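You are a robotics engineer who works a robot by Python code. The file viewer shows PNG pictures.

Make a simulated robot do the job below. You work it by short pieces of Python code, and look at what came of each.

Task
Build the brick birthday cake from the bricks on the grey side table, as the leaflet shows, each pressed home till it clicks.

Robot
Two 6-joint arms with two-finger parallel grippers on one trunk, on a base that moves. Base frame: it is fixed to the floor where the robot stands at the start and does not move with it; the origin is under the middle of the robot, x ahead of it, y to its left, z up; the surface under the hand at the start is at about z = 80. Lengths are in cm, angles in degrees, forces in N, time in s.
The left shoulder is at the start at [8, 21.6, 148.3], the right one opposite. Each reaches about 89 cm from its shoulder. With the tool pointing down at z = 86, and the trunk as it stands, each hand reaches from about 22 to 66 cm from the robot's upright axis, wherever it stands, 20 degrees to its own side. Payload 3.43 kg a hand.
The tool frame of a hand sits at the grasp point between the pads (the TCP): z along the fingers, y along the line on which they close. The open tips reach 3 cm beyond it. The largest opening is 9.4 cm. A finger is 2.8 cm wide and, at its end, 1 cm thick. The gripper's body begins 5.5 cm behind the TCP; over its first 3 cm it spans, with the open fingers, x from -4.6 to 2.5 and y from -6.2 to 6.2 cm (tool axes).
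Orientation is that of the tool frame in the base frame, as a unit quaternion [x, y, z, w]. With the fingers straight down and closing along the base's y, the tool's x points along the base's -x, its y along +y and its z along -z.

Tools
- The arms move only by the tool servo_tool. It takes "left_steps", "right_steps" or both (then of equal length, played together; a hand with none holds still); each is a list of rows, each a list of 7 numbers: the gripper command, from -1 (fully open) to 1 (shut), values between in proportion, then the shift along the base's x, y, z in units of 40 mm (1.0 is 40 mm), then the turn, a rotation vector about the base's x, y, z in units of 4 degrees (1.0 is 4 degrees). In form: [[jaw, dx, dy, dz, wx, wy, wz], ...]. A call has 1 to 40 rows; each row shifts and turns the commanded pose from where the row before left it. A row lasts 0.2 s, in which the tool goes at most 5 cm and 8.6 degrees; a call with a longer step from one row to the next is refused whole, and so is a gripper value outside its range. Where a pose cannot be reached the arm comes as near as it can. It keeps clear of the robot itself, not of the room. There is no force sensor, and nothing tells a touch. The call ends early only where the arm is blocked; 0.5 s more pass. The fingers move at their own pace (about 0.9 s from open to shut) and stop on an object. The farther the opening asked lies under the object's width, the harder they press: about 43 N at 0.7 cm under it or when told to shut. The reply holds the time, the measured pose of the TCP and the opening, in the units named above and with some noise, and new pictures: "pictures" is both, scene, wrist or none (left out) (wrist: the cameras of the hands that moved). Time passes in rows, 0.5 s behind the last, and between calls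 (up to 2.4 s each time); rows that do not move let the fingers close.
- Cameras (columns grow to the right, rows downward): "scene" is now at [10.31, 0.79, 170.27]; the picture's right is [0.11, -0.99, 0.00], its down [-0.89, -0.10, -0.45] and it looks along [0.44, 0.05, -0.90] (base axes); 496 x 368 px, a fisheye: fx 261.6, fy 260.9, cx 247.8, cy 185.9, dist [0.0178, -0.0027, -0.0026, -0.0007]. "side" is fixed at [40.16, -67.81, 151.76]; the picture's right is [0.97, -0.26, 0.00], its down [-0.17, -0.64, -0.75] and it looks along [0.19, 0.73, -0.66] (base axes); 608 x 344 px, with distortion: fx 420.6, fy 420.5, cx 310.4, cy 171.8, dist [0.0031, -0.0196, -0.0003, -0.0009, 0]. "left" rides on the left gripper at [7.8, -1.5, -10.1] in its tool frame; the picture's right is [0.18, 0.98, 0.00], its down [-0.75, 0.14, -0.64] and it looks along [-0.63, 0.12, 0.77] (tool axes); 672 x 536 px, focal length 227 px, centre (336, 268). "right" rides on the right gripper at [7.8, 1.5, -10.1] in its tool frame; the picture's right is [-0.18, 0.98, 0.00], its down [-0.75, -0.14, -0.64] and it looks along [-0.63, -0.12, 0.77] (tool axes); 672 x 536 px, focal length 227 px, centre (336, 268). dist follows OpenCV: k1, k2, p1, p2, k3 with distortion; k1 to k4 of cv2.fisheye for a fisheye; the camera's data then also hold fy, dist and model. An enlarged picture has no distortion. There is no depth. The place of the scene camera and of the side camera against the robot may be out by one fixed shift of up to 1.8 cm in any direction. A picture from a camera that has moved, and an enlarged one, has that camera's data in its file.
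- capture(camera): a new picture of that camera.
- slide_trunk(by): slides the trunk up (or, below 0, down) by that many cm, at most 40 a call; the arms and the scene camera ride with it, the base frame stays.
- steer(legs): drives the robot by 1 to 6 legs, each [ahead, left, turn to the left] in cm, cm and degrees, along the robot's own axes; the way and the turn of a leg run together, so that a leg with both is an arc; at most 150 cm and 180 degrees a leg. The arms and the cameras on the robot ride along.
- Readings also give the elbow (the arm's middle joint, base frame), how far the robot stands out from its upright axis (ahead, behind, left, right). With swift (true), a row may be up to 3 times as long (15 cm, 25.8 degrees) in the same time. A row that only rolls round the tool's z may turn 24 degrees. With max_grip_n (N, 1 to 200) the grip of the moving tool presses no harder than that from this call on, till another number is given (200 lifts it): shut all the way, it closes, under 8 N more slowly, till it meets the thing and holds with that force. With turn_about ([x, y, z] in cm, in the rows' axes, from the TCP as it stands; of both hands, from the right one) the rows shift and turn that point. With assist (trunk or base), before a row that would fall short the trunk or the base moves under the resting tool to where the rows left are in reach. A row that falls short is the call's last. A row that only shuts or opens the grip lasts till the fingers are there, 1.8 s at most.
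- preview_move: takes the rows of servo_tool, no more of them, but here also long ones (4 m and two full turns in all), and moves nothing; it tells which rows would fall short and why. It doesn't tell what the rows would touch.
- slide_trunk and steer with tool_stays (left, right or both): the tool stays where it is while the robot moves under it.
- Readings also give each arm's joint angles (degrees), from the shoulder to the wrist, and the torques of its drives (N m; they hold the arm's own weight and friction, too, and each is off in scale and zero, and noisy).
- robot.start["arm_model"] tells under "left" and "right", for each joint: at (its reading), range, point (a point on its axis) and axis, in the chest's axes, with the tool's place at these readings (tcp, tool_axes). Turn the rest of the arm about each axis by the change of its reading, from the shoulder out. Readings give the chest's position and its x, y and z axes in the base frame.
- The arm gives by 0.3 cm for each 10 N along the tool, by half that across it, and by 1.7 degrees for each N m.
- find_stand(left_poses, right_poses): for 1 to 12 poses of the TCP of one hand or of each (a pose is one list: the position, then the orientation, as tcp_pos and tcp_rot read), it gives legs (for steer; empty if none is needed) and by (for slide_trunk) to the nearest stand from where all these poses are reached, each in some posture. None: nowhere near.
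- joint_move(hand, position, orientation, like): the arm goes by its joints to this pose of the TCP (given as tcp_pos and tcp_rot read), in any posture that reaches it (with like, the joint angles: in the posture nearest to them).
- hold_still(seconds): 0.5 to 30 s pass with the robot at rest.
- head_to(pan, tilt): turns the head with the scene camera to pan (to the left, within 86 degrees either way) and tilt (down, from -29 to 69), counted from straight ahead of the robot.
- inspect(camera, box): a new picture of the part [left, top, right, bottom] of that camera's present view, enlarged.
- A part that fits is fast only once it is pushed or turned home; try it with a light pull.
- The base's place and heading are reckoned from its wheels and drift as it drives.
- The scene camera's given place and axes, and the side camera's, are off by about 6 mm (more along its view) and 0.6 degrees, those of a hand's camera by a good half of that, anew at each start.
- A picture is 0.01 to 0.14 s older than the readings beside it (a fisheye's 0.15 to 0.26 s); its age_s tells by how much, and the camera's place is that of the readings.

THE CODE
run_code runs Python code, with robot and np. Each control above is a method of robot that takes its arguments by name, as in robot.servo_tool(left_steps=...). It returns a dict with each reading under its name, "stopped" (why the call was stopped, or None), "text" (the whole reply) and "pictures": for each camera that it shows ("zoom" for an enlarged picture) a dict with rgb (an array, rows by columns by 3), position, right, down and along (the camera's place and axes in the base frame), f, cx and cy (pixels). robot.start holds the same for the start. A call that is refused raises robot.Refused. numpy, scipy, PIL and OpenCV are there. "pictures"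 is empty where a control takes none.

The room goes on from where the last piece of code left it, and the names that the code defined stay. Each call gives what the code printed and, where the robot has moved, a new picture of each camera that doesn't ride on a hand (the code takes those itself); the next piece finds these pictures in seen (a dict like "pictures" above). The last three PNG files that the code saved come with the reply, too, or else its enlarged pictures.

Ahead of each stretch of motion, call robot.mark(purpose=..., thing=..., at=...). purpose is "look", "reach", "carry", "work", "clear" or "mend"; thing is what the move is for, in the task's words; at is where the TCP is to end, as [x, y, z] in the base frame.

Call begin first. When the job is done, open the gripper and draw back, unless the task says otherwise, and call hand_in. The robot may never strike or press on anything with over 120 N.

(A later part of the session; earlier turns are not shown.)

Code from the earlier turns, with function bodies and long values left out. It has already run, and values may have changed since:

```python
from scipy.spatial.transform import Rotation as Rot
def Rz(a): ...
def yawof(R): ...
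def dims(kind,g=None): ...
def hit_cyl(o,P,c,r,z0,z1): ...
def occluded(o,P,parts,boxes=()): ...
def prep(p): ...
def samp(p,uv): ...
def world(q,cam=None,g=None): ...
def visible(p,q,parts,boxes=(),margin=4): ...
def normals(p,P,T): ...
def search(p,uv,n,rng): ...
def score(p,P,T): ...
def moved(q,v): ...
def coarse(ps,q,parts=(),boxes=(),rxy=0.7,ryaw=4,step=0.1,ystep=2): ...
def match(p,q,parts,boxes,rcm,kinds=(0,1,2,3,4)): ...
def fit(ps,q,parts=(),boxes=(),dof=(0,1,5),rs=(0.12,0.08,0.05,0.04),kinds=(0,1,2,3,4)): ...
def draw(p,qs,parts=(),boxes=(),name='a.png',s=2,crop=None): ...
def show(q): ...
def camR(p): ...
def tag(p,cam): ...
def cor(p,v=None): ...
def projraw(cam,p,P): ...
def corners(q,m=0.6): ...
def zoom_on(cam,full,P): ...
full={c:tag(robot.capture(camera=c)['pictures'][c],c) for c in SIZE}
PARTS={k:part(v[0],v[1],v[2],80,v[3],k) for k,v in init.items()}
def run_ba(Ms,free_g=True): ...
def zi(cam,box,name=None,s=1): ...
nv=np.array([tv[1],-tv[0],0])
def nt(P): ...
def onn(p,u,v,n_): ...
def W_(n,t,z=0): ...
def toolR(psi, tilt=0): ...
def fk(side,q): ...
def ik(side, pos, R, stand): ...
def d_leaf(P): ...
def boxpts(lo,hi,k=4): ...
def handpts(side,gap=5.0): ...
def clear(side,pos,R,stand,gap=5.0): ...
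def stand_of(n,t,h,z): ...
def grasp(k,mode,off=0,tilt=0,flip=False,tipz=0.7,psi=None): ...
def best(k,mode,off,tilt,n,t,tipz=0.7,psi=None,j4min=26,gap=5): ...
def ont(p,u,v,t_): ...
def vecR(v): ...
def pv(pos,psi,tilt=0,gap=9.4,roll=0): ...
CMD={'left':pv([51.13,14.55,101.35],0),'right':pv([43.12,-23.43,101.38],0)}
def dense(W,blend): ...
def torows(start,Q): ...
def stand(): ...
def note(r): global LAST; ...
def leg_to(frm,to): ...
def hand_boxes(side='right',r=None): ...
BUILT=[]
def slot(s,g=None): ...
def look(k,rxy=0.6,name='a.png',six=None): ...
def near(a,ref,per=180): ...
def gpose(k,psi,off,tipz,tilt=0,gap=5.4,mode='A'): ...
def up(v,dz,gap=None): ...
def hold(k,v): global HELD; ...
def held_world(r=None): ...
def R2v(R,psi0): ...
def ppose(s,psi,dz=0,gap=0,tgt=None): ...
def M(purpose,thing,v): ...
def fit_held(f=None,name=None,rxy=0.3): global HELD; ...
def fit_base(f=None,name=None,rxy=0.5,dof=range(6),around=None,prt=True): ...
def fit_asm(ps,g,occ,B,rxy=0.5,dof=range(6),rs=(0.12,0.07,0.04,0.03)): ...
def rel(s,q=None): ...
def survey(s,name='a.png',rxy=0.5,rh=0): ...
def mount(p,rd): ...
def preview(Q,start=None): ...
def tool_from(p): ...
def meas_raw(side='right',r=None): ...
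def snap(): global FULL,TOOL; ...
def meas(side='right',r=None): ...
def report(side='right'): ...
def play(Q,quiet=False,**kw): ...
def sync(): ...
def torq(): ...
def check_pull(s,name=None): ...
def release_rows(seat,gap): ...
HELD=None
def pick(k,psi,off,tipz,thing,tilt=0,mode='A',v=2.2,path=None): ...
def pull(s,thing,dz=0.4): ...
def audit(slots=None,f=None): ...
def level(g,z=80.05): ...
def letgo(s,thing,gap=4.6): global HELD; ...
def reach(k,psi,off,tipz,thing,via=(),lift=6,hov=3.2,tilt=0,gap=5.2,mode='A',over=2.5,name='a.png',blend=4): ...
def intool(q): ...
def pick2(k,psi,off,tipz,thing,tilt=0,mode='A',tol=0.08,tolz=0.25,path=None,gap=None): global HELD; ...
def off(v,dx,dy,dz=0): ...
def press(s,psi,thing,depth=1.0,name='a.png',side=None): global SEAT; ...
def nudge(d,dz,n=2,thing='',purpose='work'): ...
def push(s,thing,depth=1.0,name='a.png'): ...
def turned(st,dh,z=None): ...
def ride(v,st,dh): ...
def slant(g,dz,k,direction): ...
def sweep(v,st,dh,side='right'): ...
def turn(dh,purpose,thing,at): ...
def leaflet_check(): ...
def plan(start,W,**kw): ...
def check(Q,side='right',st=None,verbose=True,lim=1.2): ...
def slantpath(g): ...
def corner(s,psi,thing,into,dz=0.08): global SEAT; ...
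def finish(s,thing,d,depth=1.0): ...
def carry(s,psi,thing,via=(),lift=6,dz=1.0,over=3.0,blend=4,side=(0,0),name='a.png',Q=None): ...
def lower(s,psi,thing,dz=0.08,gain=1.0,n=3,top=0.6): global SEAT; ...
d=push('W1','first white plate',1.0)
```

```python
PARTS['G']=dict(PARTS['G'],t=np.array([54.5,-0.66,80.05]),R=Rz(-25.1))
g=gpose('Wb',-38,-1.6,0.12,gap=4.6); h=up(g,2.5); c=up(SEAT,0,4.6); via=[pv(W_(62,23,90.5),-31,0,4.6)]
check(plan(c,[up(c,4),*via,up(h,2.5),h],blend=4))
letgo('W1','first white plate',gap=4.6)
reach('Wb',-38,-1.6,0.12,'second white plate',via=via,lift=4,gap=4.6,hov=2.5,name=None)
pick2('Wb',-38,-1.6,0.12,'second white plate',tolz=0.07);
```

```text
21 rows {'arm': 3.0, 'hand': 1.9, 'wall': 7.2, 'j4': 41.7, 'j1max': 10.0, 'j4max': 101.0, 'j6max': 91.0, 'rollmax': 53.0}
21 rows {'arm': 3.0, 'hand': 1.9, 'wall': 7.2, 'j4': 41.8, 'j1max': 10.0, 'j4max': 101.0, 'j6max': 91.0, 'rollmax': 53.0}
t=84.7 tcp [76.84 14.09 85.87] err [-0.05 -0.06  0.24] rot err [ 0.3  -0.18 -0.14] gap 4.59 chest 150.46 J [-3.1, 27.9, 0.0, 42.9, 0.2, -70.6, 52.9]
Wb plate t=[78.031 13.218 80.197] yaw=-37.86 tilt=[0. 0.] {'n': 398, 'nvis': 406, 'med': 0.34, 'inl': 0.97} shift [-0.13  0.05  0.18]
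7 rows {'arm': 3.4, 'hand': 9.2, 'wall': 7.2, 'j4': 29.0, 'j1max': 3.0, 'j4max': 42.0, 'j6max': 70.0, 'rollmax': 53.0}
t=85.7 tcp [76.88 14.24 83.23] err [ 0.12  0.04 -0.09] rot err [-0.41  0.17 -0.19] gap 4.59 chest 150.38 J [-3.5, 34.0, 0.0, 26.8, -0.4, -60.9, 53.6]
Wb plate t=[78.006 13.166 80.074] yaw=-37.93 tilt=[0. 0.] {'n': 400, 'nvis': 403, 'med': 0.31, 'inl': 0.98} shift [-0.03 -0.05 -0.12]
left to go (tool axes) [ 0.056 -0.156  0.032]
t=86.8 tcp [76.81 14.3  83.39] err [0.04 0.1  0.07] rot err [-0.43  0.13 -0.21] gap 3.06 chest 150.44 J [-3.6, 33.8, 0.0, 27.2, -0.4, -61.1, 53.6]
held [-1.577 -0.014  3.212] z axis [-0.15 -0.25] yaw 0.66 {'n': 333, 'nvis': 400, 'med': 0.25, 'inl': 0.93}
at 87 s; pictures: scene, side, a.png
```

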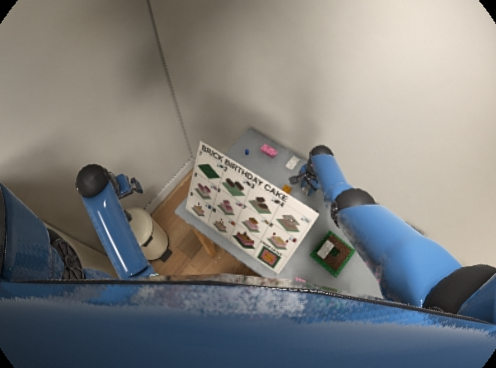

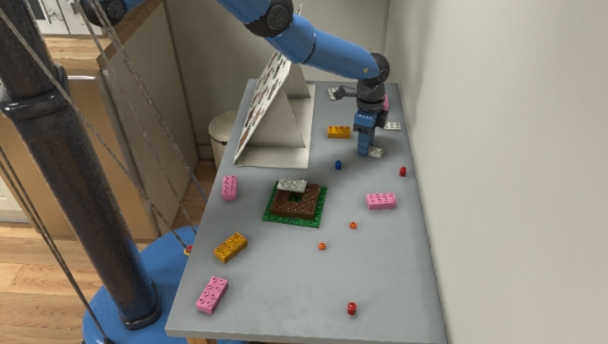

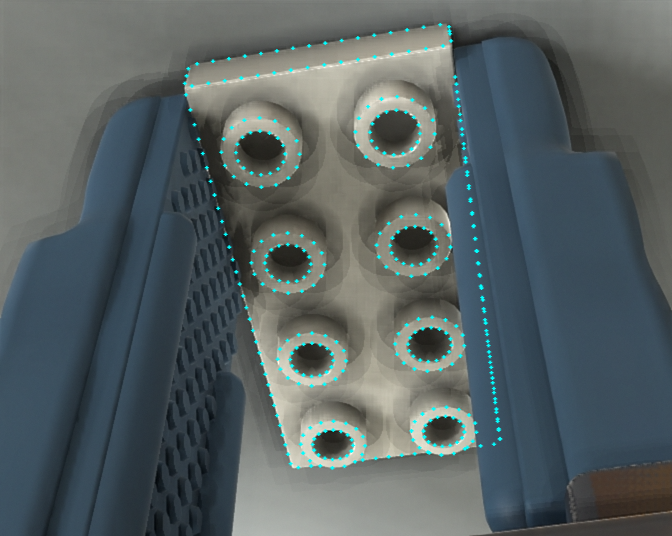

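```python
carry('W2',-115,'second white plate',via=[pv(W_(60,16,90),-78,0,0)],lift=5.5,over=2.5,dz=1.1,side=(-0.1,-0.15))
```

```text
29 rows {'arm': 3.1, 'hand': 2.9, 'wall': 7.3, 'j4': 35.9, 'j1max': 19.0, 'j4max': 106.0, 'j6max': 90.0, 'rollmax': 113.0}
t=90.2 tcp [51.61  0.68 86.91] err [ 0.16  0.09 -0.  ] rot err [0.1  0.25 0.02] gap 3.06 chest 150.51 J [13.5, -19.5, 0.0, 102.1, 0.0, -83.1, 112.8]
held [-1.571 -0.006  3.201] z axis [-0.18 -0.45] yaw 0.54 {'n': 322, 'nvis': 398, 'med': 0.34, 'inl': 0.91}
G base t=[54.358 -0.66  80.142] yaw=-25.15 tilt=[-0.03 -0.04] {'n': 2423, 'med': 0.45, 'inl': 0.91} shift [-0.14 -0.    0.09]
rel to W2 dx,dy,dz [0.13  0.064 1.018] yaw 0.18 lean [0.07 0.03]
at 90 s; pictures: scene, side, a.png
```

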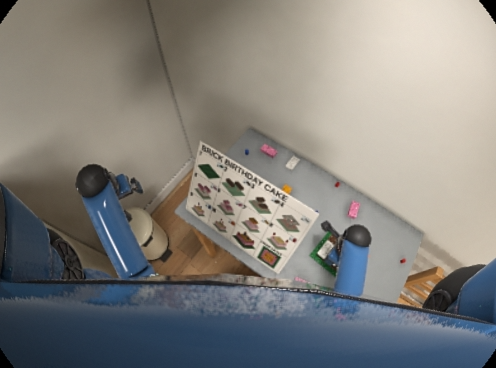

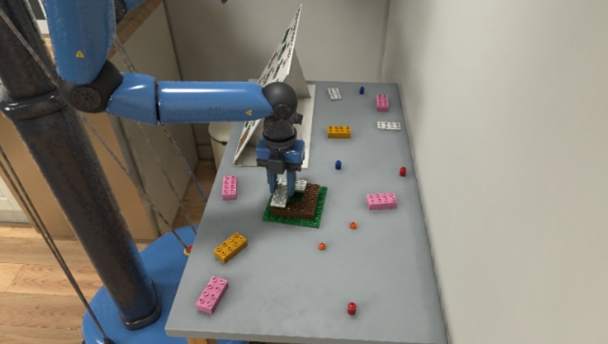

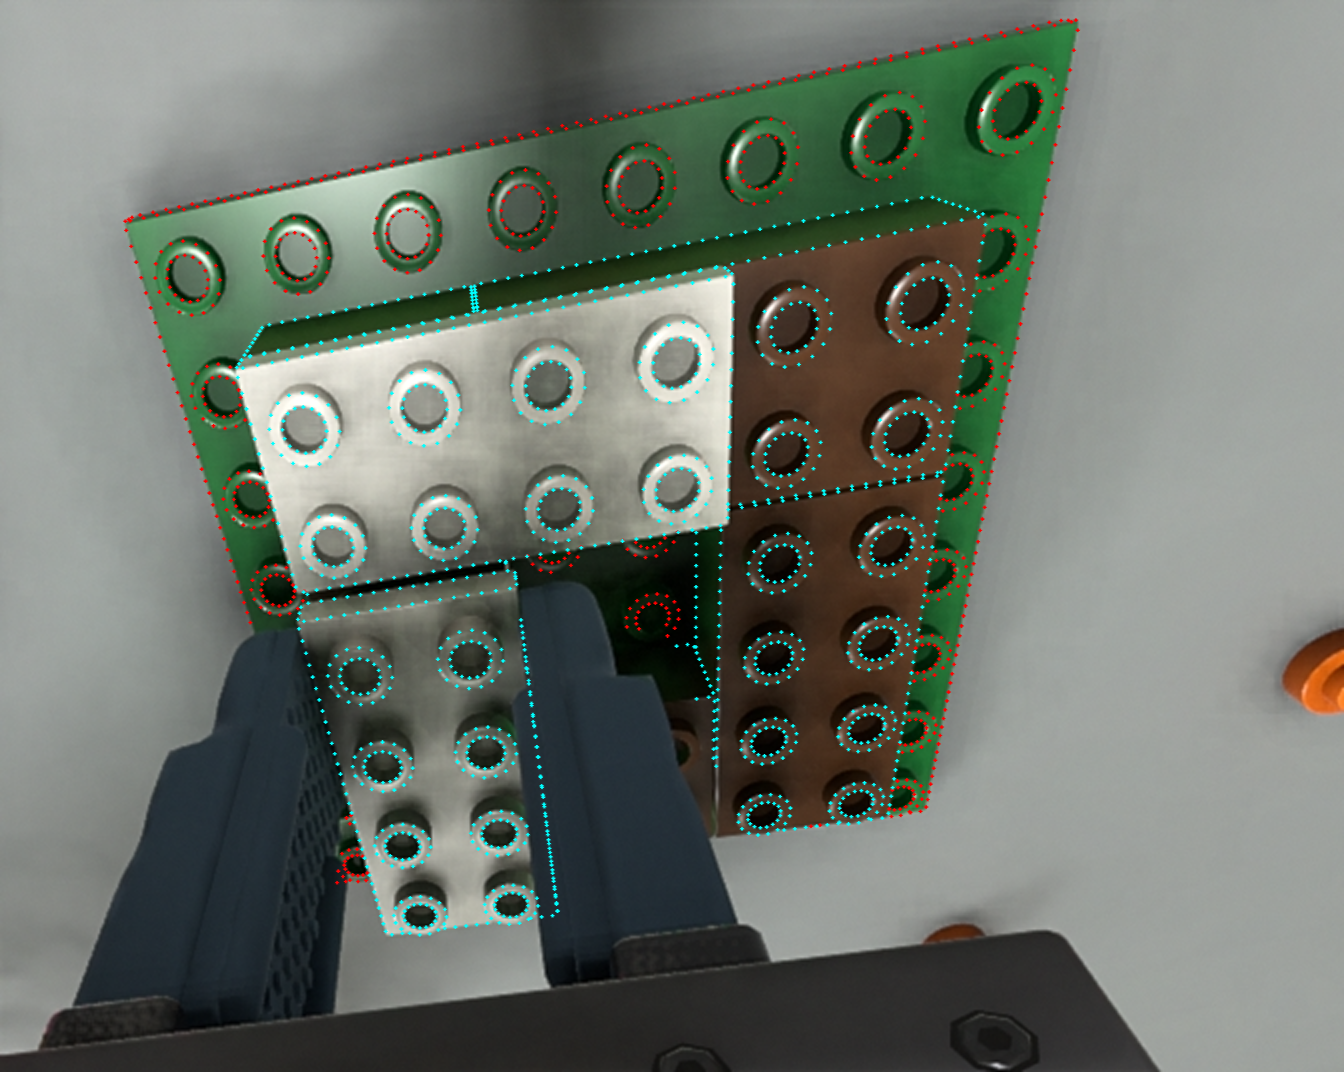

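```python
def finish(s,thing,d,depth=1.0):
    if d[2]<0.45 and max(abs(d[0]),abs(d[1]))<0.055:
        d=push(s,thing,depth)
        if abs(d[2])<0.1: return pull(s,thing)
    print('NOT IN'); zi('side',[250,165,352,223],'a.png',2)
d=lower('W2',-115,'second white plate',top=0.85,n=4); finish('W2','second white plate',d);
```

```text
t=91.5 tcp [51.34  0.61 86.25] err [-0.13 -0.06  0.28] rot err [-0.16 -0.16  0.04] gap 3.05 chest 150.45 J [13.6, -19.5, 0.0, 100.9, -0.1, -81.8, 112.7]
torques [-0.8   2.07  0.16  4.81  0.26  0.34  0.05]
held [-1.57  -0.006  3.199] z axis [-0.21 -0.41] yaw 0.55 {'n': 319, 'nvis': 392, 'med': 0.37, 'inl': 0.92}
G base t=[54.337 -0.709 80.037] yaw=-25.32 tilt=[-0.02  0.  ] {'n': 2371, 'med': 0.42, 'inl': 0.92} shift [-0.02 -0.05 -0.11]
rel to W2 dx,dy,dz [-0.074 -0.074  0.465] yaw 0.2 lean [-0.16  0.01]
NOT IN
at 92 s; pictures: scene, side, a.png
```

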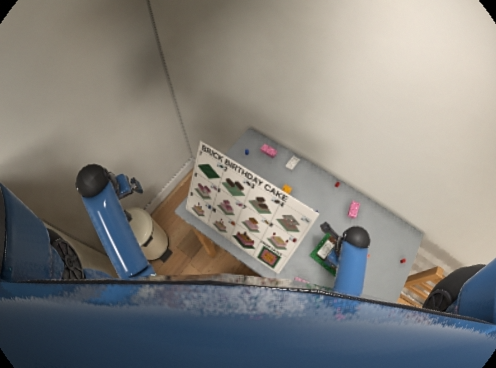

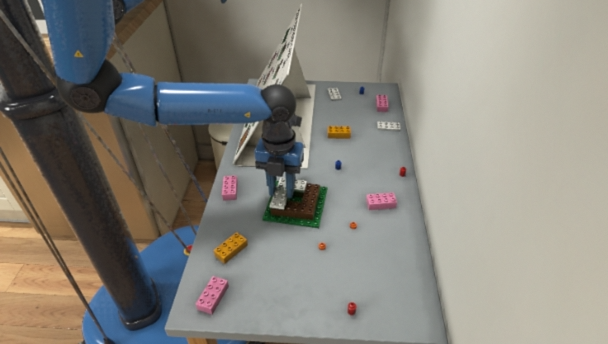

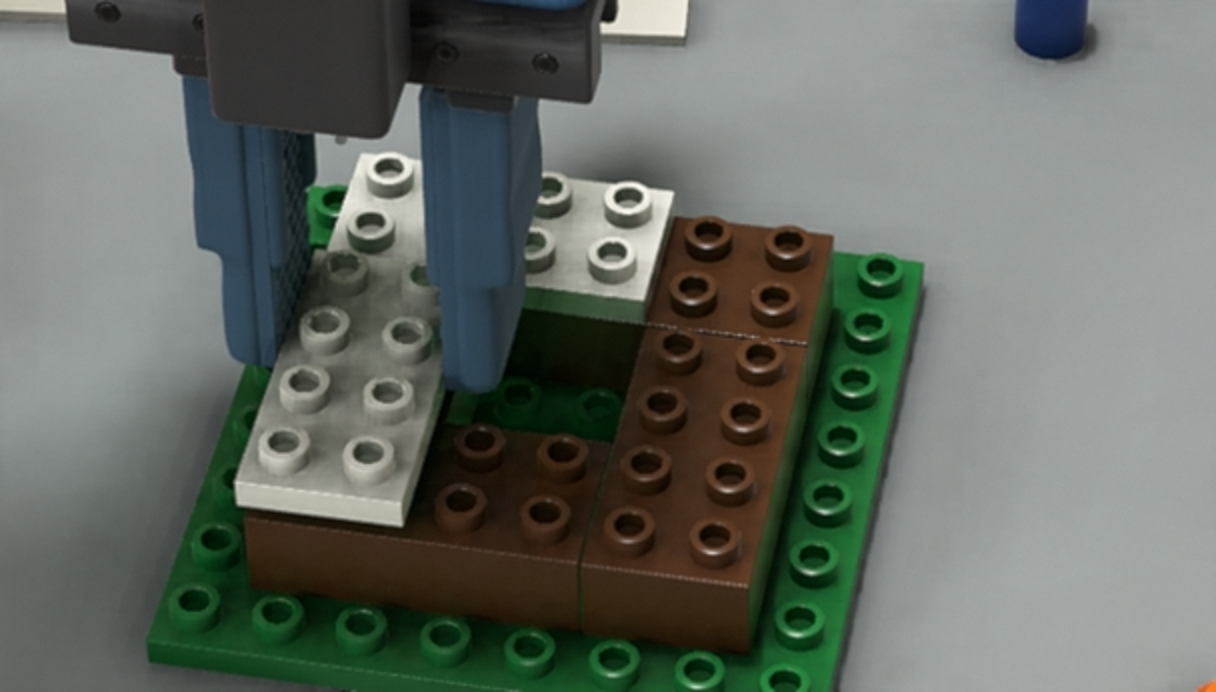

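```python
def adjust(s,thing,gain=0.9,zup=0.5,dz=0.08):
    global SEAT
    d=survey(s,rxy=0.15,rh=0,name=None); q=held_world(); yaw=near(yawof(PARTS['G']['R'].T@q['R']),0,90) if q['kind'] in('brick','plate') else 0
    new=off(SEAT,-gain*d[0],-gain*d[1]); 
    if abs(yaw)>0.15:
        c=q['t']-meas()[0]; new[:3]+=c-Rz(-yaw)@c; new[3]-=yaw
    a=up(SEAT,zup); SEAT=new; M('work',thing,SEAT); play(np.vstack([a,up(SEAT,zup),plan(up(SEAT,zup),[up(SEAT,dz)],n=2)])); print('torques',torq()); return survey(s,rxy=0.25,rh=0.1,name=None)
d=adjust('W2','second white plate'); finish('W2','second white plate',d);
```

```text
held [-1.569 -0.006  3.199] z axis [-0.21 -0.4 ] yaw 0.55 {'n': 319, 'nvis': 392, 'med': 0.36, 'inl': 0.91}
G base t=[54.336 -0.709 80.037] yaw=-25.32 tilt=[-0.01  0.  ] {'n': 2353, 'med': 0.42, 'inl': 0.92} shift [-0.  0. -0.]
rel to W2 dx,dy,dz [-0.073 -0.074  0.465] yaw 0.2 lean [-0.16  0.01]
t=92.6 tcp [51.38  0.74 86.23] err [-0.18  0.03  0.25] rot err [-0.15 -0.17 -0.19] gap 3.05 chest 150.52 J [13.5, -19.5, 0.0, 100.9, -0.2, -81.6, 113.2]
torques [ 0.21  1.23  0.31  5.15 -0.08 -0.25  0.05]
held [-1.599 -0.013  3.235] z axis [-0.03 -0.28] yaw 0.5 {'n': 312, 'nvis': 399, 'med': 0.32, 'inl': 0.91}
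G base t=[54.252 -0.648 80.097] yaw=-25.60 tilt=[ 0.02 -0.07] {'n': 2358, 'med': 0.41, 'inl': 0.92} shift [-0.08  0.06  0.06]
rel to W2 dx,dy,dz [-0.002 -0.001  0.344] yaw 0.1 lean [-0.1   0.21]
t=93.7 tcp [51.4   0.72 85.9 ] err [-0.16  0.02  1.  ] rot err [-0.38 -0.29 -0.18] gap 3.05 chest 150.49 J [13.5, -19.1, 0.0, 99.7, -0.3, -80.9, 113.4]
torques [ 0.94 -1.72  0.3  -0.2  -0.06  0.46 -0.15]
held [-1.629 -0.014  3.228] z axis [ 0.7  -0.16] yaw 0.34 {'n': 314, 'nvis': 401, 'med': 0.36, 'inl': 0.91}
G base t=[54.283 -0.668 80.109] yaw=-25.44 tilt=[-0.04 -0.02] {'n': 2288, 'med': 0.4, 'inl': 0.92} shift [ 0.03 -0.02  0.01]
rel to W2 dx,dy,dz [-0.002 -0.028  0.014] yaw 0.11 lean [-0.13  1.09]
t=94.8 tcp [51.31  0.64 86.17] err [-0.25 -0.06 -0.13] rot err [-0.07 -0.06 -0.27] gap 3.05 chest 150.43 J [13.6, -19.7, 0.0, 101.1, -0.1, -81.9, 113.1]
torques [-0.32  3.22  0.26  6.91  0.    0.14  0.  ]
held [-1.632 -0.012  3.23 ] z axis [ 0.75 -0.21] yaw 0.33 {'n': 320, 'nvis': 401, 'med': 0.36, 'inl': 0.93}
G base t=[54.167 -0.729 80.365] yaw=-25.52 tilt=[ 0.18 -0.31] {'n': 2265, 'med': 0.4, 'inl': 0.92} shift [0.03 0.07 0.01]
rel to W2 dx,dy,dz [-0.    -0.031  0.01 ] yaw 0.11 lean [-0.16  1.12]
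at 95 s; pictures: scene, side, a.png
```

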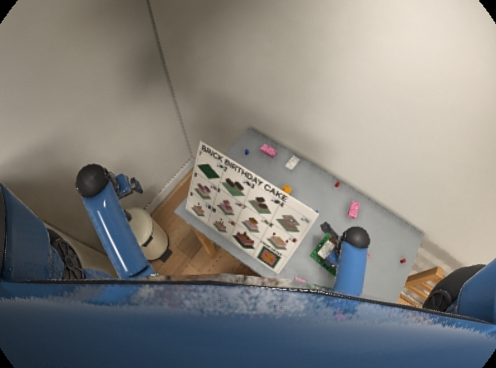

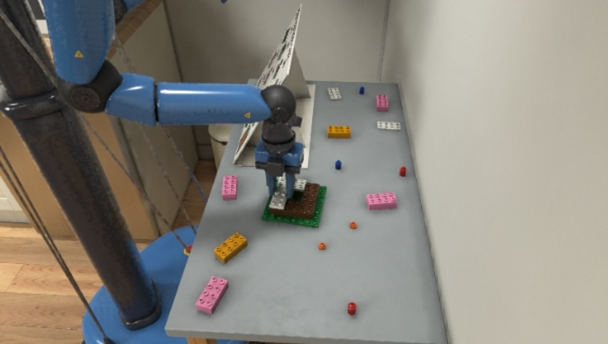

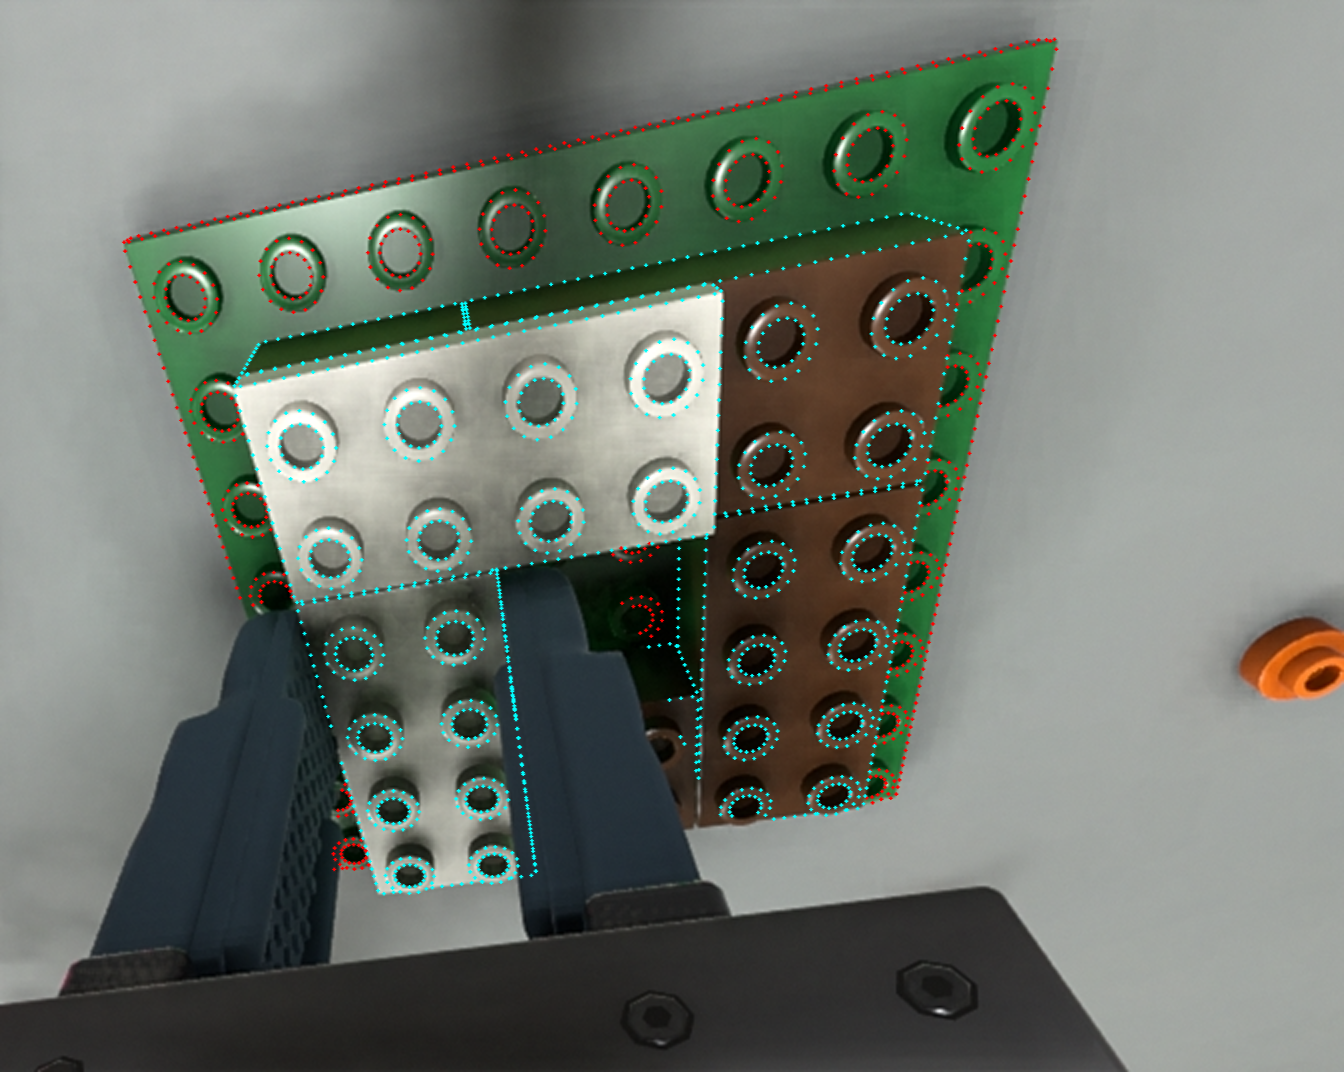

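```python
def fit_held(f=None,name=None,rxy=0.3):
    global HELD
    f=f or snap(); q0=held_world(); p=cor(zoom_on('right',f,corners(q0,0.5))); B=hand_boxes()
    oc=[slot(s,GOCC or PARTS['G']) for s in BUILT]
    q=coarse([p],q0,oc,boxes=B,rxy=rxy,ryaw=1,ystep=1,step=0.05) if rxy else q0
    q,info=fit([p],q,oc,boxes=B,dof=range(6) if q['kind'] in('brick','plate') else (0,1,2),rs=(0.12,0.08,0.05,0.03,0.02),kinds=(0,1,2,4) if q['kind'] in('brick','plate') else (0,1,2,3,4))
    tp,tR=meas(); HELD=dict(q,t=tR.T@(q['t']-tp),R=tR.T@q['R'])
    e=Rot.from_matrix(HELD['R']).as_matrix(); print('held',np.round(HELD['t'],3),'z axis',np.round(np.degrees(e[:2,2]),2),'yaw',round(near(yawof(e),0,90),2),info)
    if name: draw(p,[q],oc+[q],boxes=B,name=name,s=2)
    return q,p
GOCC=None
g2,d=check_pull('W2'); GOCC=g2; q,p=fit_held(rxy=0,name='b.png'); keep=PARTS['G']; PARTS['G']=g2; rel('W2'); PARTS['G']=keep; GOCC=None
zi('side',[250,175,352,233],'a.png',2);
```

```text
held [-1.631 -0.012  3.229] z axis [ 0.74 -0.2 ] yaw 0.33 {'n': 306, 'nvis': 353, 'med': 0.34, 'inl': 0.93}
G base t=[54.167 -0.729 80.365] yaw=-25.52 tilt=[ 0.18 -0.31] {'n': 2263, 'med': 0.4, 'inl': 0.93} shift [0.03 0.07 0.01]
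rel to W2 dx,dy,dz [-0.    -0.03   0.011] yaw 0.11 lean [-0.15  1.11]
held [-1.631 -0.013  3.229] z axis [ 0.74 -0.2 ] yaw 0.33 {'n': 305, 'nvis': 349, 'med': 0.35, 'inl': 0.92}
rel to W2 dx,dy,dz [-0.    -0.03   0.011] yaw 0.11 lean [-0.15  1.11]
at 95 s; pictures: b.png, a.png
```

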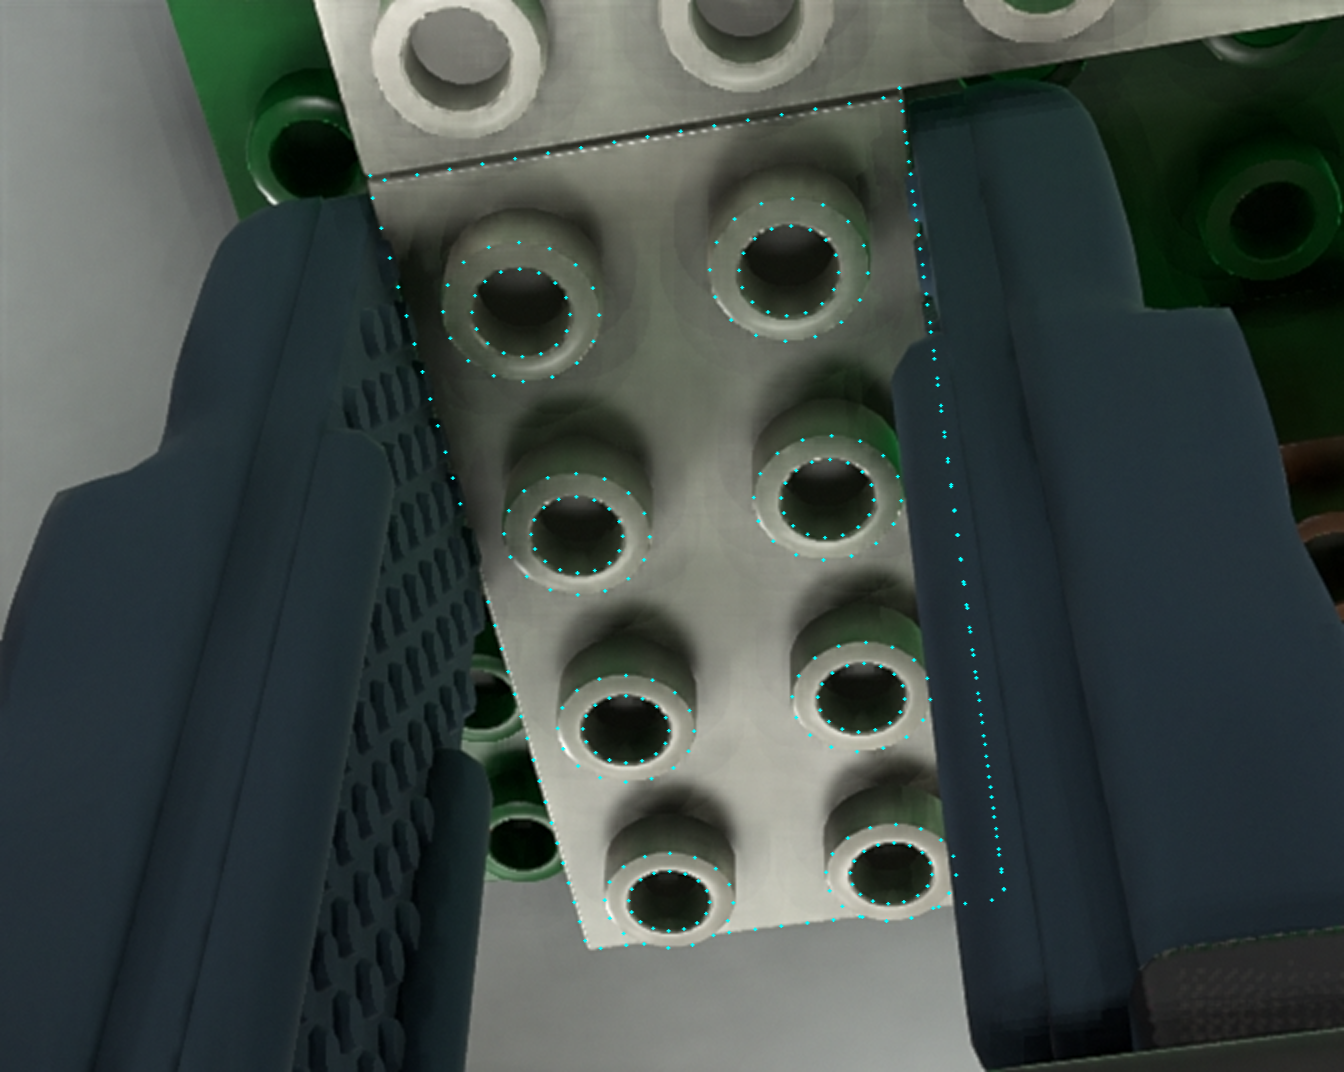

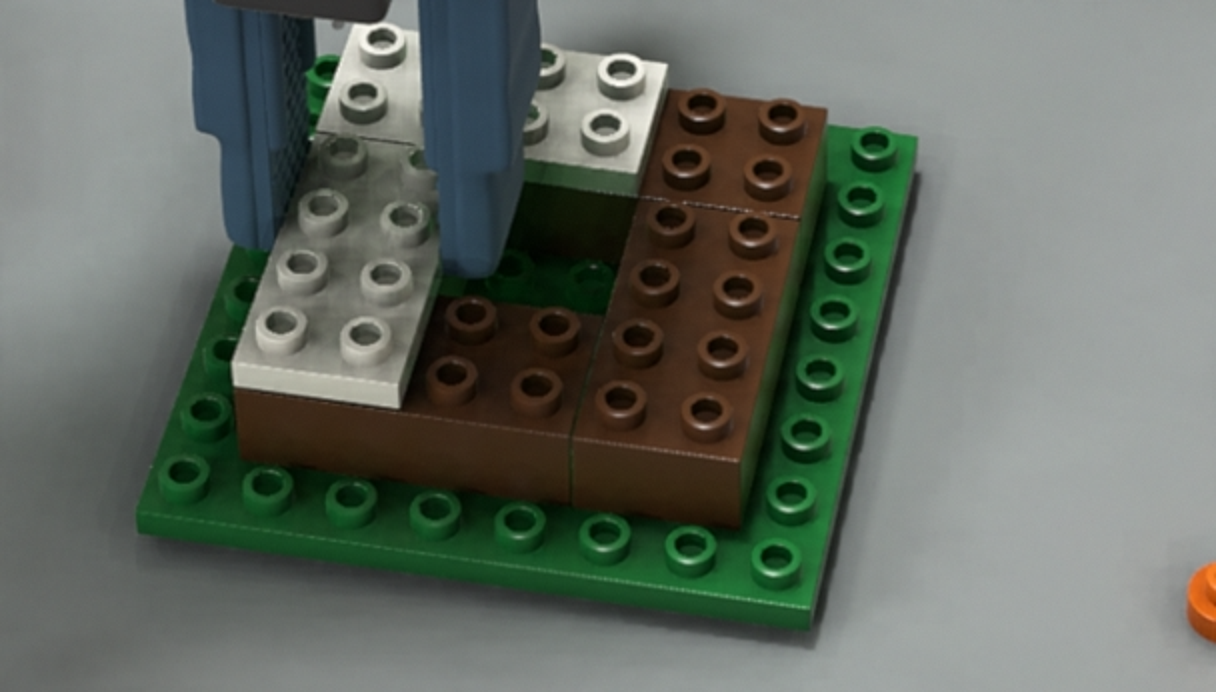

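```python
def side_audit(slots,g=None,name='a.png',hand=True,crop=None):
    g=g or PARTS['G']; sp=cor(zoom_on('side',full['side'],np.vstack([corners(g,0.1),corners(g,-2)+[0,0,3+(4 if len(BUILT)>12 else 0)]]))); B=hand_boxes() if hand else []
    global BUILT_; keep=list(BUILT); BUILT[:]=[s for s in keep if s not in slots]
    try: gs,info=fit_asm([sp],g,[slot(s,g) for s in slots],B,rxy=0.7,dof=(0,1,3,4,5),rs=(0.15,0.1,0.06,0.05))
    finally: BUILT[:]=keep
    print('side',show(gs),info); allq=[gs]+[slot(s,gs) for s in dict.fromkeys(BUILT+list(slots))]
    for s in slots:
        q0=slot(s,gs); q,info=fit([sp],q0,allq,B,dof=(2,3,4) if q0['kind'] in('brick','plate') else (2,),rs=(0.15,0.1,0.06,0.05),kinds=(0,1,2)); print(s,'dz',round((q['t']-q0['t'])[2],3),'lean',np.round(np.degrees((gs['R'].T@q['R'])[:2,2]),2),info)
    if name: draw(sp,allq,allq,B,name=name,s=2)
    return gs
side_audit(['W1','W2'],g2);
```

```text
side G base t=[54.216 -0.673 80.365] yaw=-25.58 tilt=[ 0.06 -0.49] {'n': 1638, 'med': 0.31, 'inl': 0.97}
W1 dz 0.046 lean [ 0.01 -0.13] {'n': 173, 'nvis': 181, 'med': 0.27, 'inl': 0.99}
W2 dz 0.073 lean [-0.56  0.98] {'n': 302, 'nvis': 316, 'med': 0.37, 'inl': 0.93}
at 95 s; pictures: a.png
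```

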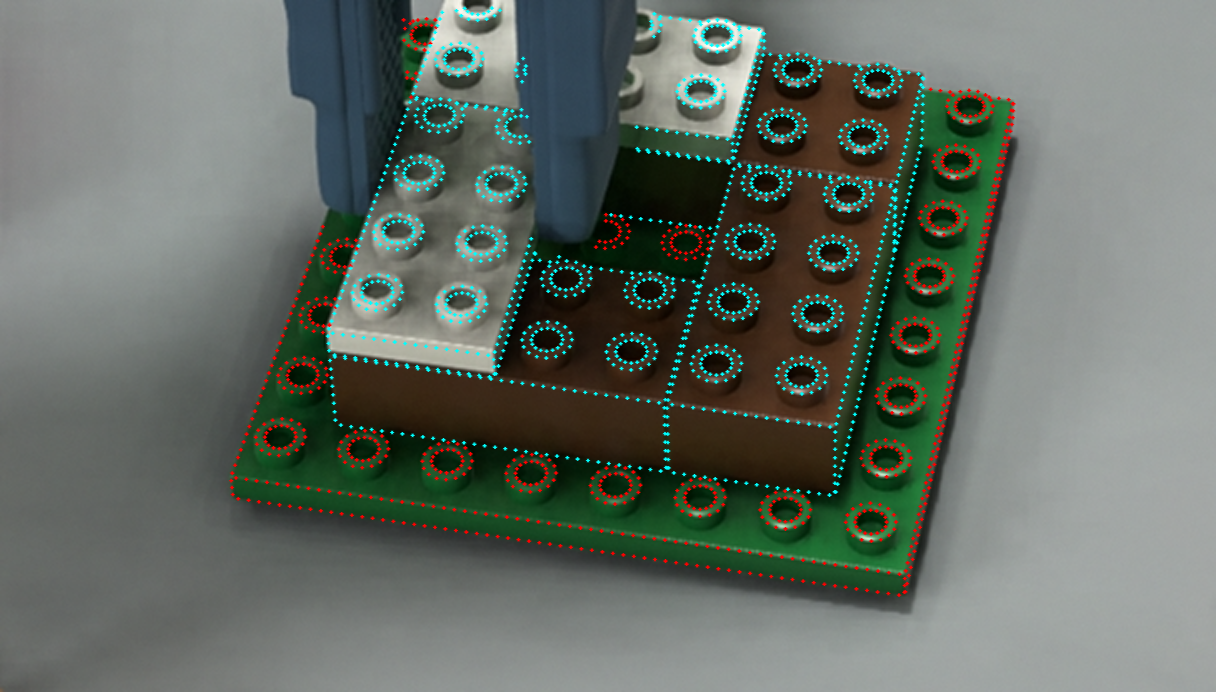

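```python
def leaned(v,a,h=3.1):
    w=v.copy(); w[4]+=a; w[:3]=v[:3]+h*vecR(v)[:,2]-h*vecR(w)[:,2]; return w
b=up(leaned(SEAT,-1.8),-1.1); M('work','second white plate',SEAT)
play(np.vstack([plan(CMD['right'],[b],n=5,ease=(1,1.5)),b])); print(torq()); d=survey('W2',rxy=0.3,rh=0.1,name=None); side_audit(['W1','W2']);
```

```text
t=96.0 tcp [51.34  0.47 85.78] err [-0.17 -0.15  0.98] rot err [-0.49 -0.04 -0.35] gap 3.05 chest 150.51 J [15.1, -19.4, 0.0, 99.8, 1.2, -80.2, 111.6]
[-0.01 -1.11  0.11  0.16  0.4   1.25 -0.04]
held [-1.635 -0.011  3.183] z axis [ 1.52 -0.16] yaw 0.24 {'n': 305, 'nvis': 355, 'med': 0.36, 'inl': 0.9}
G base t=[54.241 -0.85  80.025] yaw=-25.44 tilt=[ 0.07 -0.02] {'n': 2268, 'med': 0.41, 'inl': 0.92} shift [-0.04 -0.18 -0.08]
rel to W2 dx,dy,dz [-0.    -0.023 -0.03 ] yaw 0.05 lean [-0.03  0.27]
side G base t=[54.318 -0.687 80.025] yaw=-25.57 tilt=[-0.12 -0.23] {'n': 1676, 'med': 0.32, 'inl': 0.96}
W1 dz 0.042 lean [-0.03 -0.07] {'n': 171, 'nvis': 178, 'med': 0.28, 'inl': 0.98}
W2 dz 0.031 lean [-0.22  0.1 ] {'n': 290, 'nvis': 307, 'med': 0.34, 'inl': 0.94}
at 96 s; pictures: scene, side, a.png
```

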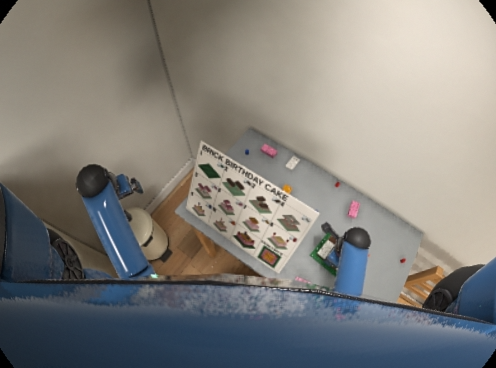

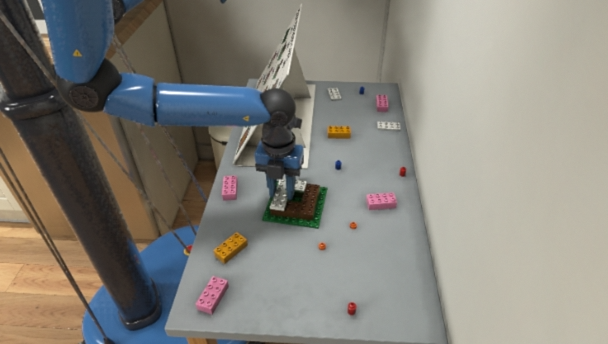

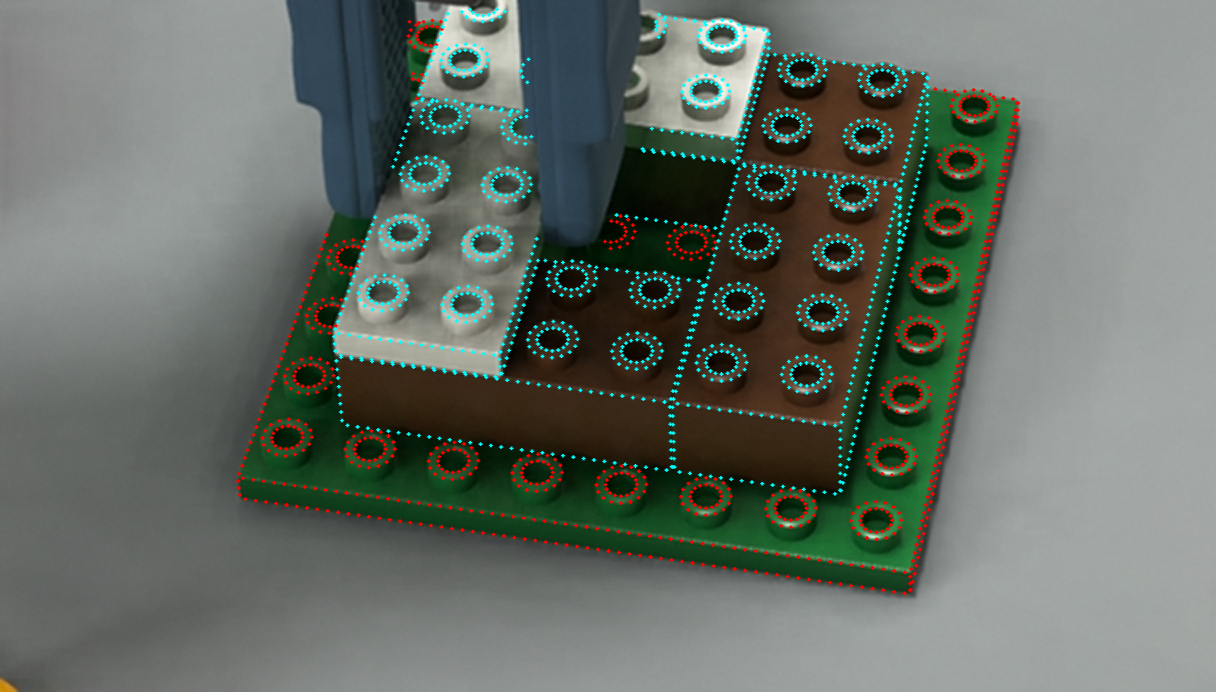

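```python
SEAT=leaned(SEAT,-1.8)
st=stand(); g=gpose('Wc',-20,-1.6,0.06,gap=4.6); high=up(g,9); high[:2]-=2.0*nv[:2]; DH=34; pre=ride(high,st,-DH); print(nt(high[:3]),nt(pre[:3]),pre)
c=up(SEAT,0,4.6)
for a in (0,-10,-20,-34):
    try: sweep(ride(high,st,a),turned(st,DH+a),-a if a else 0.01)
    except Exception as e: print(a,e)
# alternative: turn with the hand drawn in, then reach out
mid=pv(W_(66,52,95),-12,0,4.6); pre2=ride(mid,st,-DH); print(nt(pre2[:3]),pre2); sweep(pre2,st,DH)
Q=plan(c,[up(c,4),pv(W_(58,13,93),-85,0,4.6),pre2],blend=4); check(Q); print(preview(Q))
Q2=plan(mid,[up(g,6),up(g,2.5)],blend=3); check(Q2,st=turned(st,DH))
```

```text
[72.  49.  92.2] [74.7  9.9 92.2] [ 74.04683891 -13.80876387  92.17830255 -54.20189597   0.
   0.           4.6       ]
sweep {'arm': 3.1, 'hand': 12.0, 'wall': 4.5}
sweep {'arm': 3.1, 'hand': 12.0, 'wall': 0.9}
sweep {'arm': 3.1, 'hand': 12.0, 'wall': -0.6}
sweep {'arm': 3.1, 'hand': 12.0, 'wall': -0.6}
[71.4 15.8 95. ] [ 72.75083909  -7.19208492  95.         -46.           0.
   0.           4.6       ]
sweep {'arm': 2.7, 'hand': 5.6, 'wall': 3.8}
23 rows {'arm': 9.2, 'hand': 3.2, 'wall': 4.4, 'j4': 80.8, 'j1max': 24.0, 'j4max': 107.0, 'j6max': 97.0, 'rollmax': 111.0}
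every row is in reach
11 rows {'arm': 2.7, 'hand': 6.6, 'wall': 2.5, 'j4': 41.6, 'j1max': 32.0, 'j4max': 79.0, 'j6max': 94.0, 'rollmax': 35.0}
at 96 s; pictures: scene, side
```

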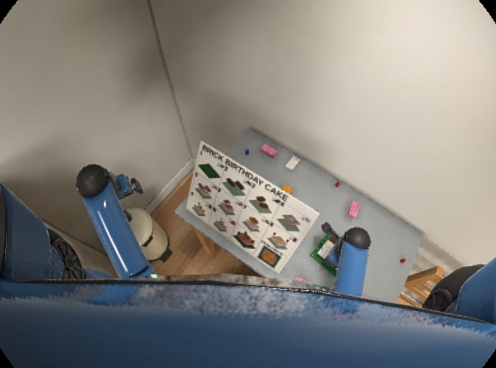

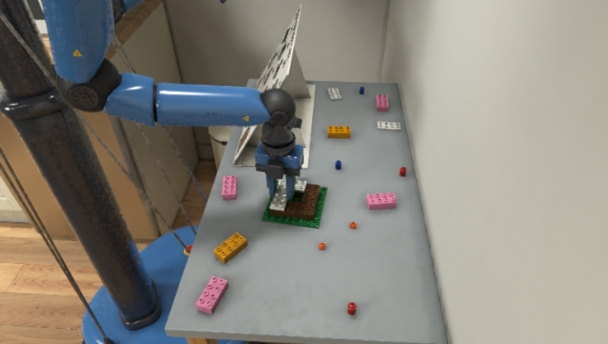

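```python
mid=pv(W_(68,48,96),-15,0,4.6); pre2=ride(mid,st,-DH); o=sweep(pre2,st,DH); assert min(o.values())>2.5
check(plan(mid,[up(g,6),up(g,2.5)],blend=3),st=turned(st,DH))
PARTS['G']=dict(PARTS['G'],t=np.array([54.3,-0.72,80.05]),R=Rz(-25.5))
letgo('W2','second white plate',gap=4.6); c=CMD['right']
Q=plan(c,[up(c,4),pv(W_(58,13,93),-85,0,4.6),pre2],blend=4); check(Q); M('reach','third white plate',g); play(Q)
for s in (['B1'],['B2'],['B3'],['B4'],['W1'],['W2']): side_audit(s,name='a.png' if s==['W2'] else None)
```

```text
sweep {'arm': 2.6, 'hand': 7.7, 'wall': 3.6}
11 rows {'arm': 2.6, 'hand': 8.5, 'wall': 2.5, 'j4': 41.6, 'j1max': 32.0, 'j4max': 82.0, 'j6max': 96.0, 'rollmax': 34.0}
23 rows {'arm': 9.2, 'hand': 3.2, 'wall': 4.9, 'j4': 85.7, 'j1max': 29.0, 'j4max': 108.0, 'j6max': 98.0, 'rollmax': 112.0}
t=99.9 tcp [ 70.58 -11.19  95.9 ] err [-0.24  0.04 -0.1 ] rot err [-0.24  0.08  0.05] gap 4.57 chest 150.32 J [28.6, 12.0, 0.0, 85.6, -0.3, -97.5, 32.2]
side G base t=[54.377 -0.724 80.05 ] yaw=-25.61 tilt=[-0.07 -0.24] {'n': 2411, 'med': 0.32, 'inl': 0.98}
B1 dz -0.124 lean [-0.81  0.64] {'n': 17, 'nvis': 17, 'med': 0.14, 'inl': 1.0}
side G base t=[54.376 -0.726 80.05 ] yaw=-25.62 tilt=[-0.07 -0.21] {'n': 2051, 'med': 0.34, 'inl': 0.98}
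B2 dz 0.024 lean [ 0.11 -0.52] {'n': 346, 'nvis': 346, 'med': 0.24, 'inl': 1.0}
side G base t=[54.377 -0.725 80.05 ] yaw=-25.61 tilt=[-0.08 -0.26] {'n': 2226, 'med': 0.32, 'inl': 0.98}
B3 dz 0.037 lean [ 0.22 -0.33] {'n': 183, 'nvis': 186, 'med': 0.28, 'inl': 0.99}
side G base t=[54.374 -0.729 80.05 ] yaw=-25.60 tilt=[-0.03 -0.2 ] {'n': 2223, 'med': 0.32, 'inl': 0.98}
B4 dz 0.015 lean [-0.09  0.17] {'n': 180, 'nvis': 184, 'med': 0.2, 'inl': 0.98}
side G base t=[54.376 -0.733 80.05 ] yaw=-25.62 tilt=[-0.06 -0.16] {'n': 2158, 'med': 0.31, 'inl': 0.98}
W1 dz 0.037 lean [-0.06 -0.11] {'n': 297, 'nvis': 298, 'med': 0.22, 'inl': 0.99}
side G base t=[54.379 -0.728 80.05 ] yaw=-25.61 tilt=[-0.12 -0.25] {'n': 2071, 'med': 0.3, 'inl': 0.97}
W2 dz 0.027 lean [-0.    0.13] {'n': 344, 'nvis': 346, 'med': 0.23, 'inl': 1.0}
at 100 s; pictures: scene, side, a.png
```

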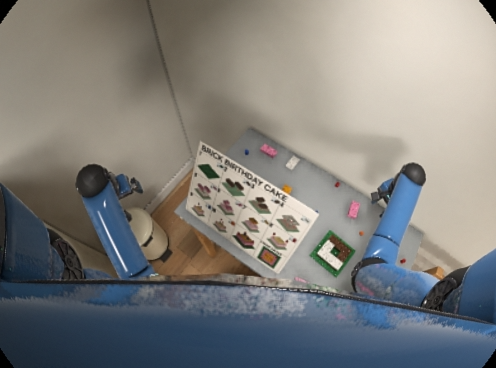

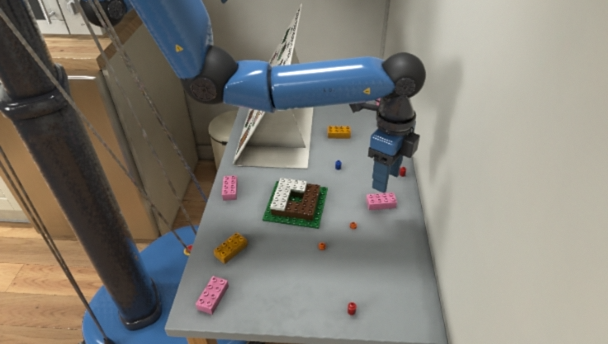

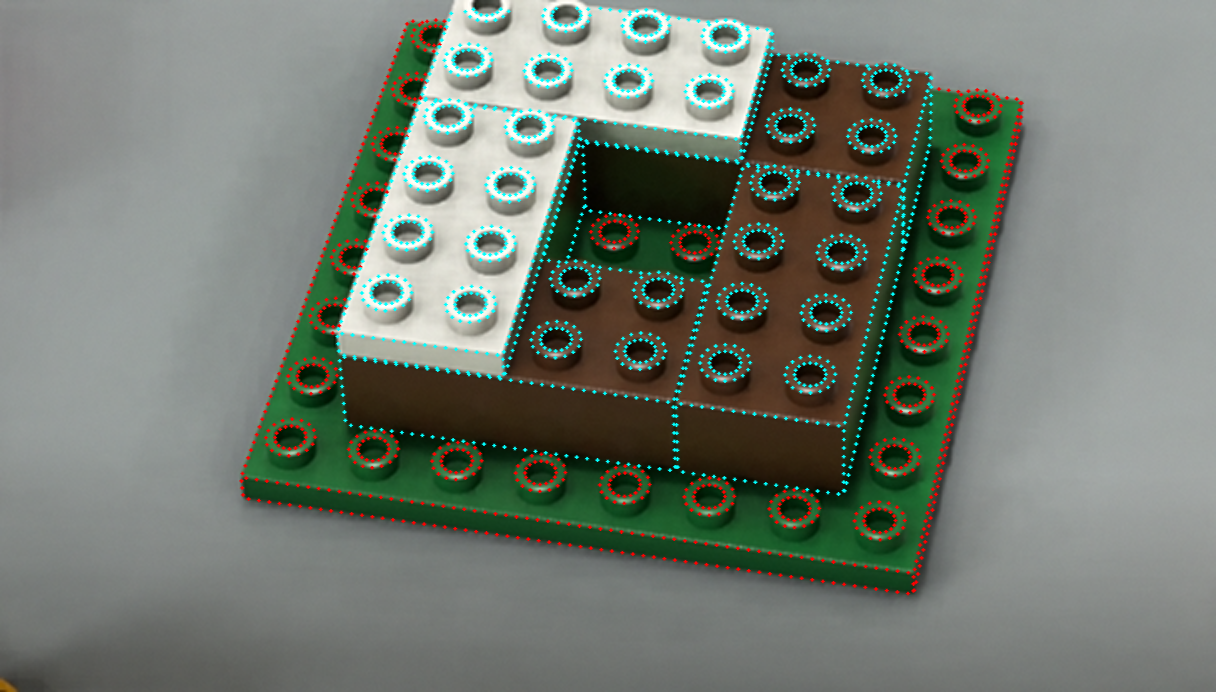

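```python
g=gpose('Wc',-20,-1.6,0.06,gap=4.6)
turn(DH,'reach','third white plate',g)
look('Wc',rxy=0.9,name=None)
g=gpose('Wc',-20,-1.6,0.06,gap=4.6); sync(); Q=plan(CMD['right'],[up(g,6),up(g,2.5)],blend=3,v=3); check(Q); check([g])
M('reach','third white plate',g); play(Q); look('Wc',name=None); leaflet_check()
pick2('Wc',-20,-1.6,0.06,'third white plate',tolz=0.07);
```

```text
t=102.1 tcp [79.41 24.43 95.86] err [-0.11 -0.05 -0.14] rot err [-0.28 -0.18 -0.02] gap 4.57 chest 150.46 J [28.6, 12.0, 0.0, 85.5, -0.3, -97.4, 32.3]
stand [ 17.16  20.7   46.07 150.46] [ 9.9 25.   0. ] 64.2 None
Wc plate t=[87.025 23.013 80.206] yaw=-19.98 tilt=[0. 0.] {'n': 372, 'nvis': 377, 'med': 0.21, 'inl': 0.99} shift [-0.06  0.09  0.09]
13 rows {'arm': 2.4, 'hand': 8.1, 'wall': 2.6, 'j4': 43.8, 'j1max': 32.0, 'j4max': 83.0, 'j6max': 96.0, 'rollmax': 34.0}
1 rows {'arm': 6.3, 'hand': 13.8, 'wall': 2.6, 'j4': 30.4, 'j1max': 32.0, 'j4max': 30.0, 'j6max': 62.0, 'rollmax': 34.0}
t=103.8 tcp [85.59 23.53 85.72] err [ 0.06 -0.03 -0.05] rot err [ 0.01  0.1  -0.09] gap 4.57 chest 150.41 J [31.8, 27.3, 0.0, 43.8, 0.0, -71.2, 34.3]
Wc plate t=[87.213 23.038 80.112] yaw=-20.00 tilt=[0. 0.] {'n': 397, 'nvis': 406, 'med': 0.36, 'inl': 0.98} shift [ 0.19  0.02 -0.09]
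leaflet shift px [(0, 0, 0.81), (0, 0, 1.0), (-1, 1, 0.69)]
7 rows {'arm': 5.0, 'hand': 14.0, 'wall': 2.4, 'j4': 27.8, 'j1max': 32.0, 'j4max': 41.0, 'j6max': 70.0, 'rollmax': 34.0}
t=105.2 tcp [85.76 23.73 83.13] err [ 0.05  0.15 -0.04] rot err [ 0.07  0.11 -0.06] gap 4.57 chest 150.41 J [31.9, 33.2, 0.0, 28.0, 0.0, -61.3, 34.2]
Wc plate t=[87.134 23.198 80.04 ] yaw=-20.00 tilt=[0. 0.] {'n': 402, 'nvis': 404, 'med': 0.36, 'inl': 0.96} shift [-0.08  0.16 -0.07]
left to go (tool axes) [ 0.122 -0.031  0.031]
t=106.6 tcp [85.68 23.71 83.09] err [ 0.1   0.11 -0.05] rot err [ 0.06  0.21 -0.02] gap 3.07 chest 150.41 J [31.8, 32.9, 0.0, 28.5, 0.0, -61.4, 34.3]
held [-1.644 -0.019  3.072] z axis [0.06 0.12] yaw 0.71 {'n': 317, 'nvis': 355, 'med': 0.28, 'inl': 0.94}
at 107 s; pictures: scene, side, a.png
```

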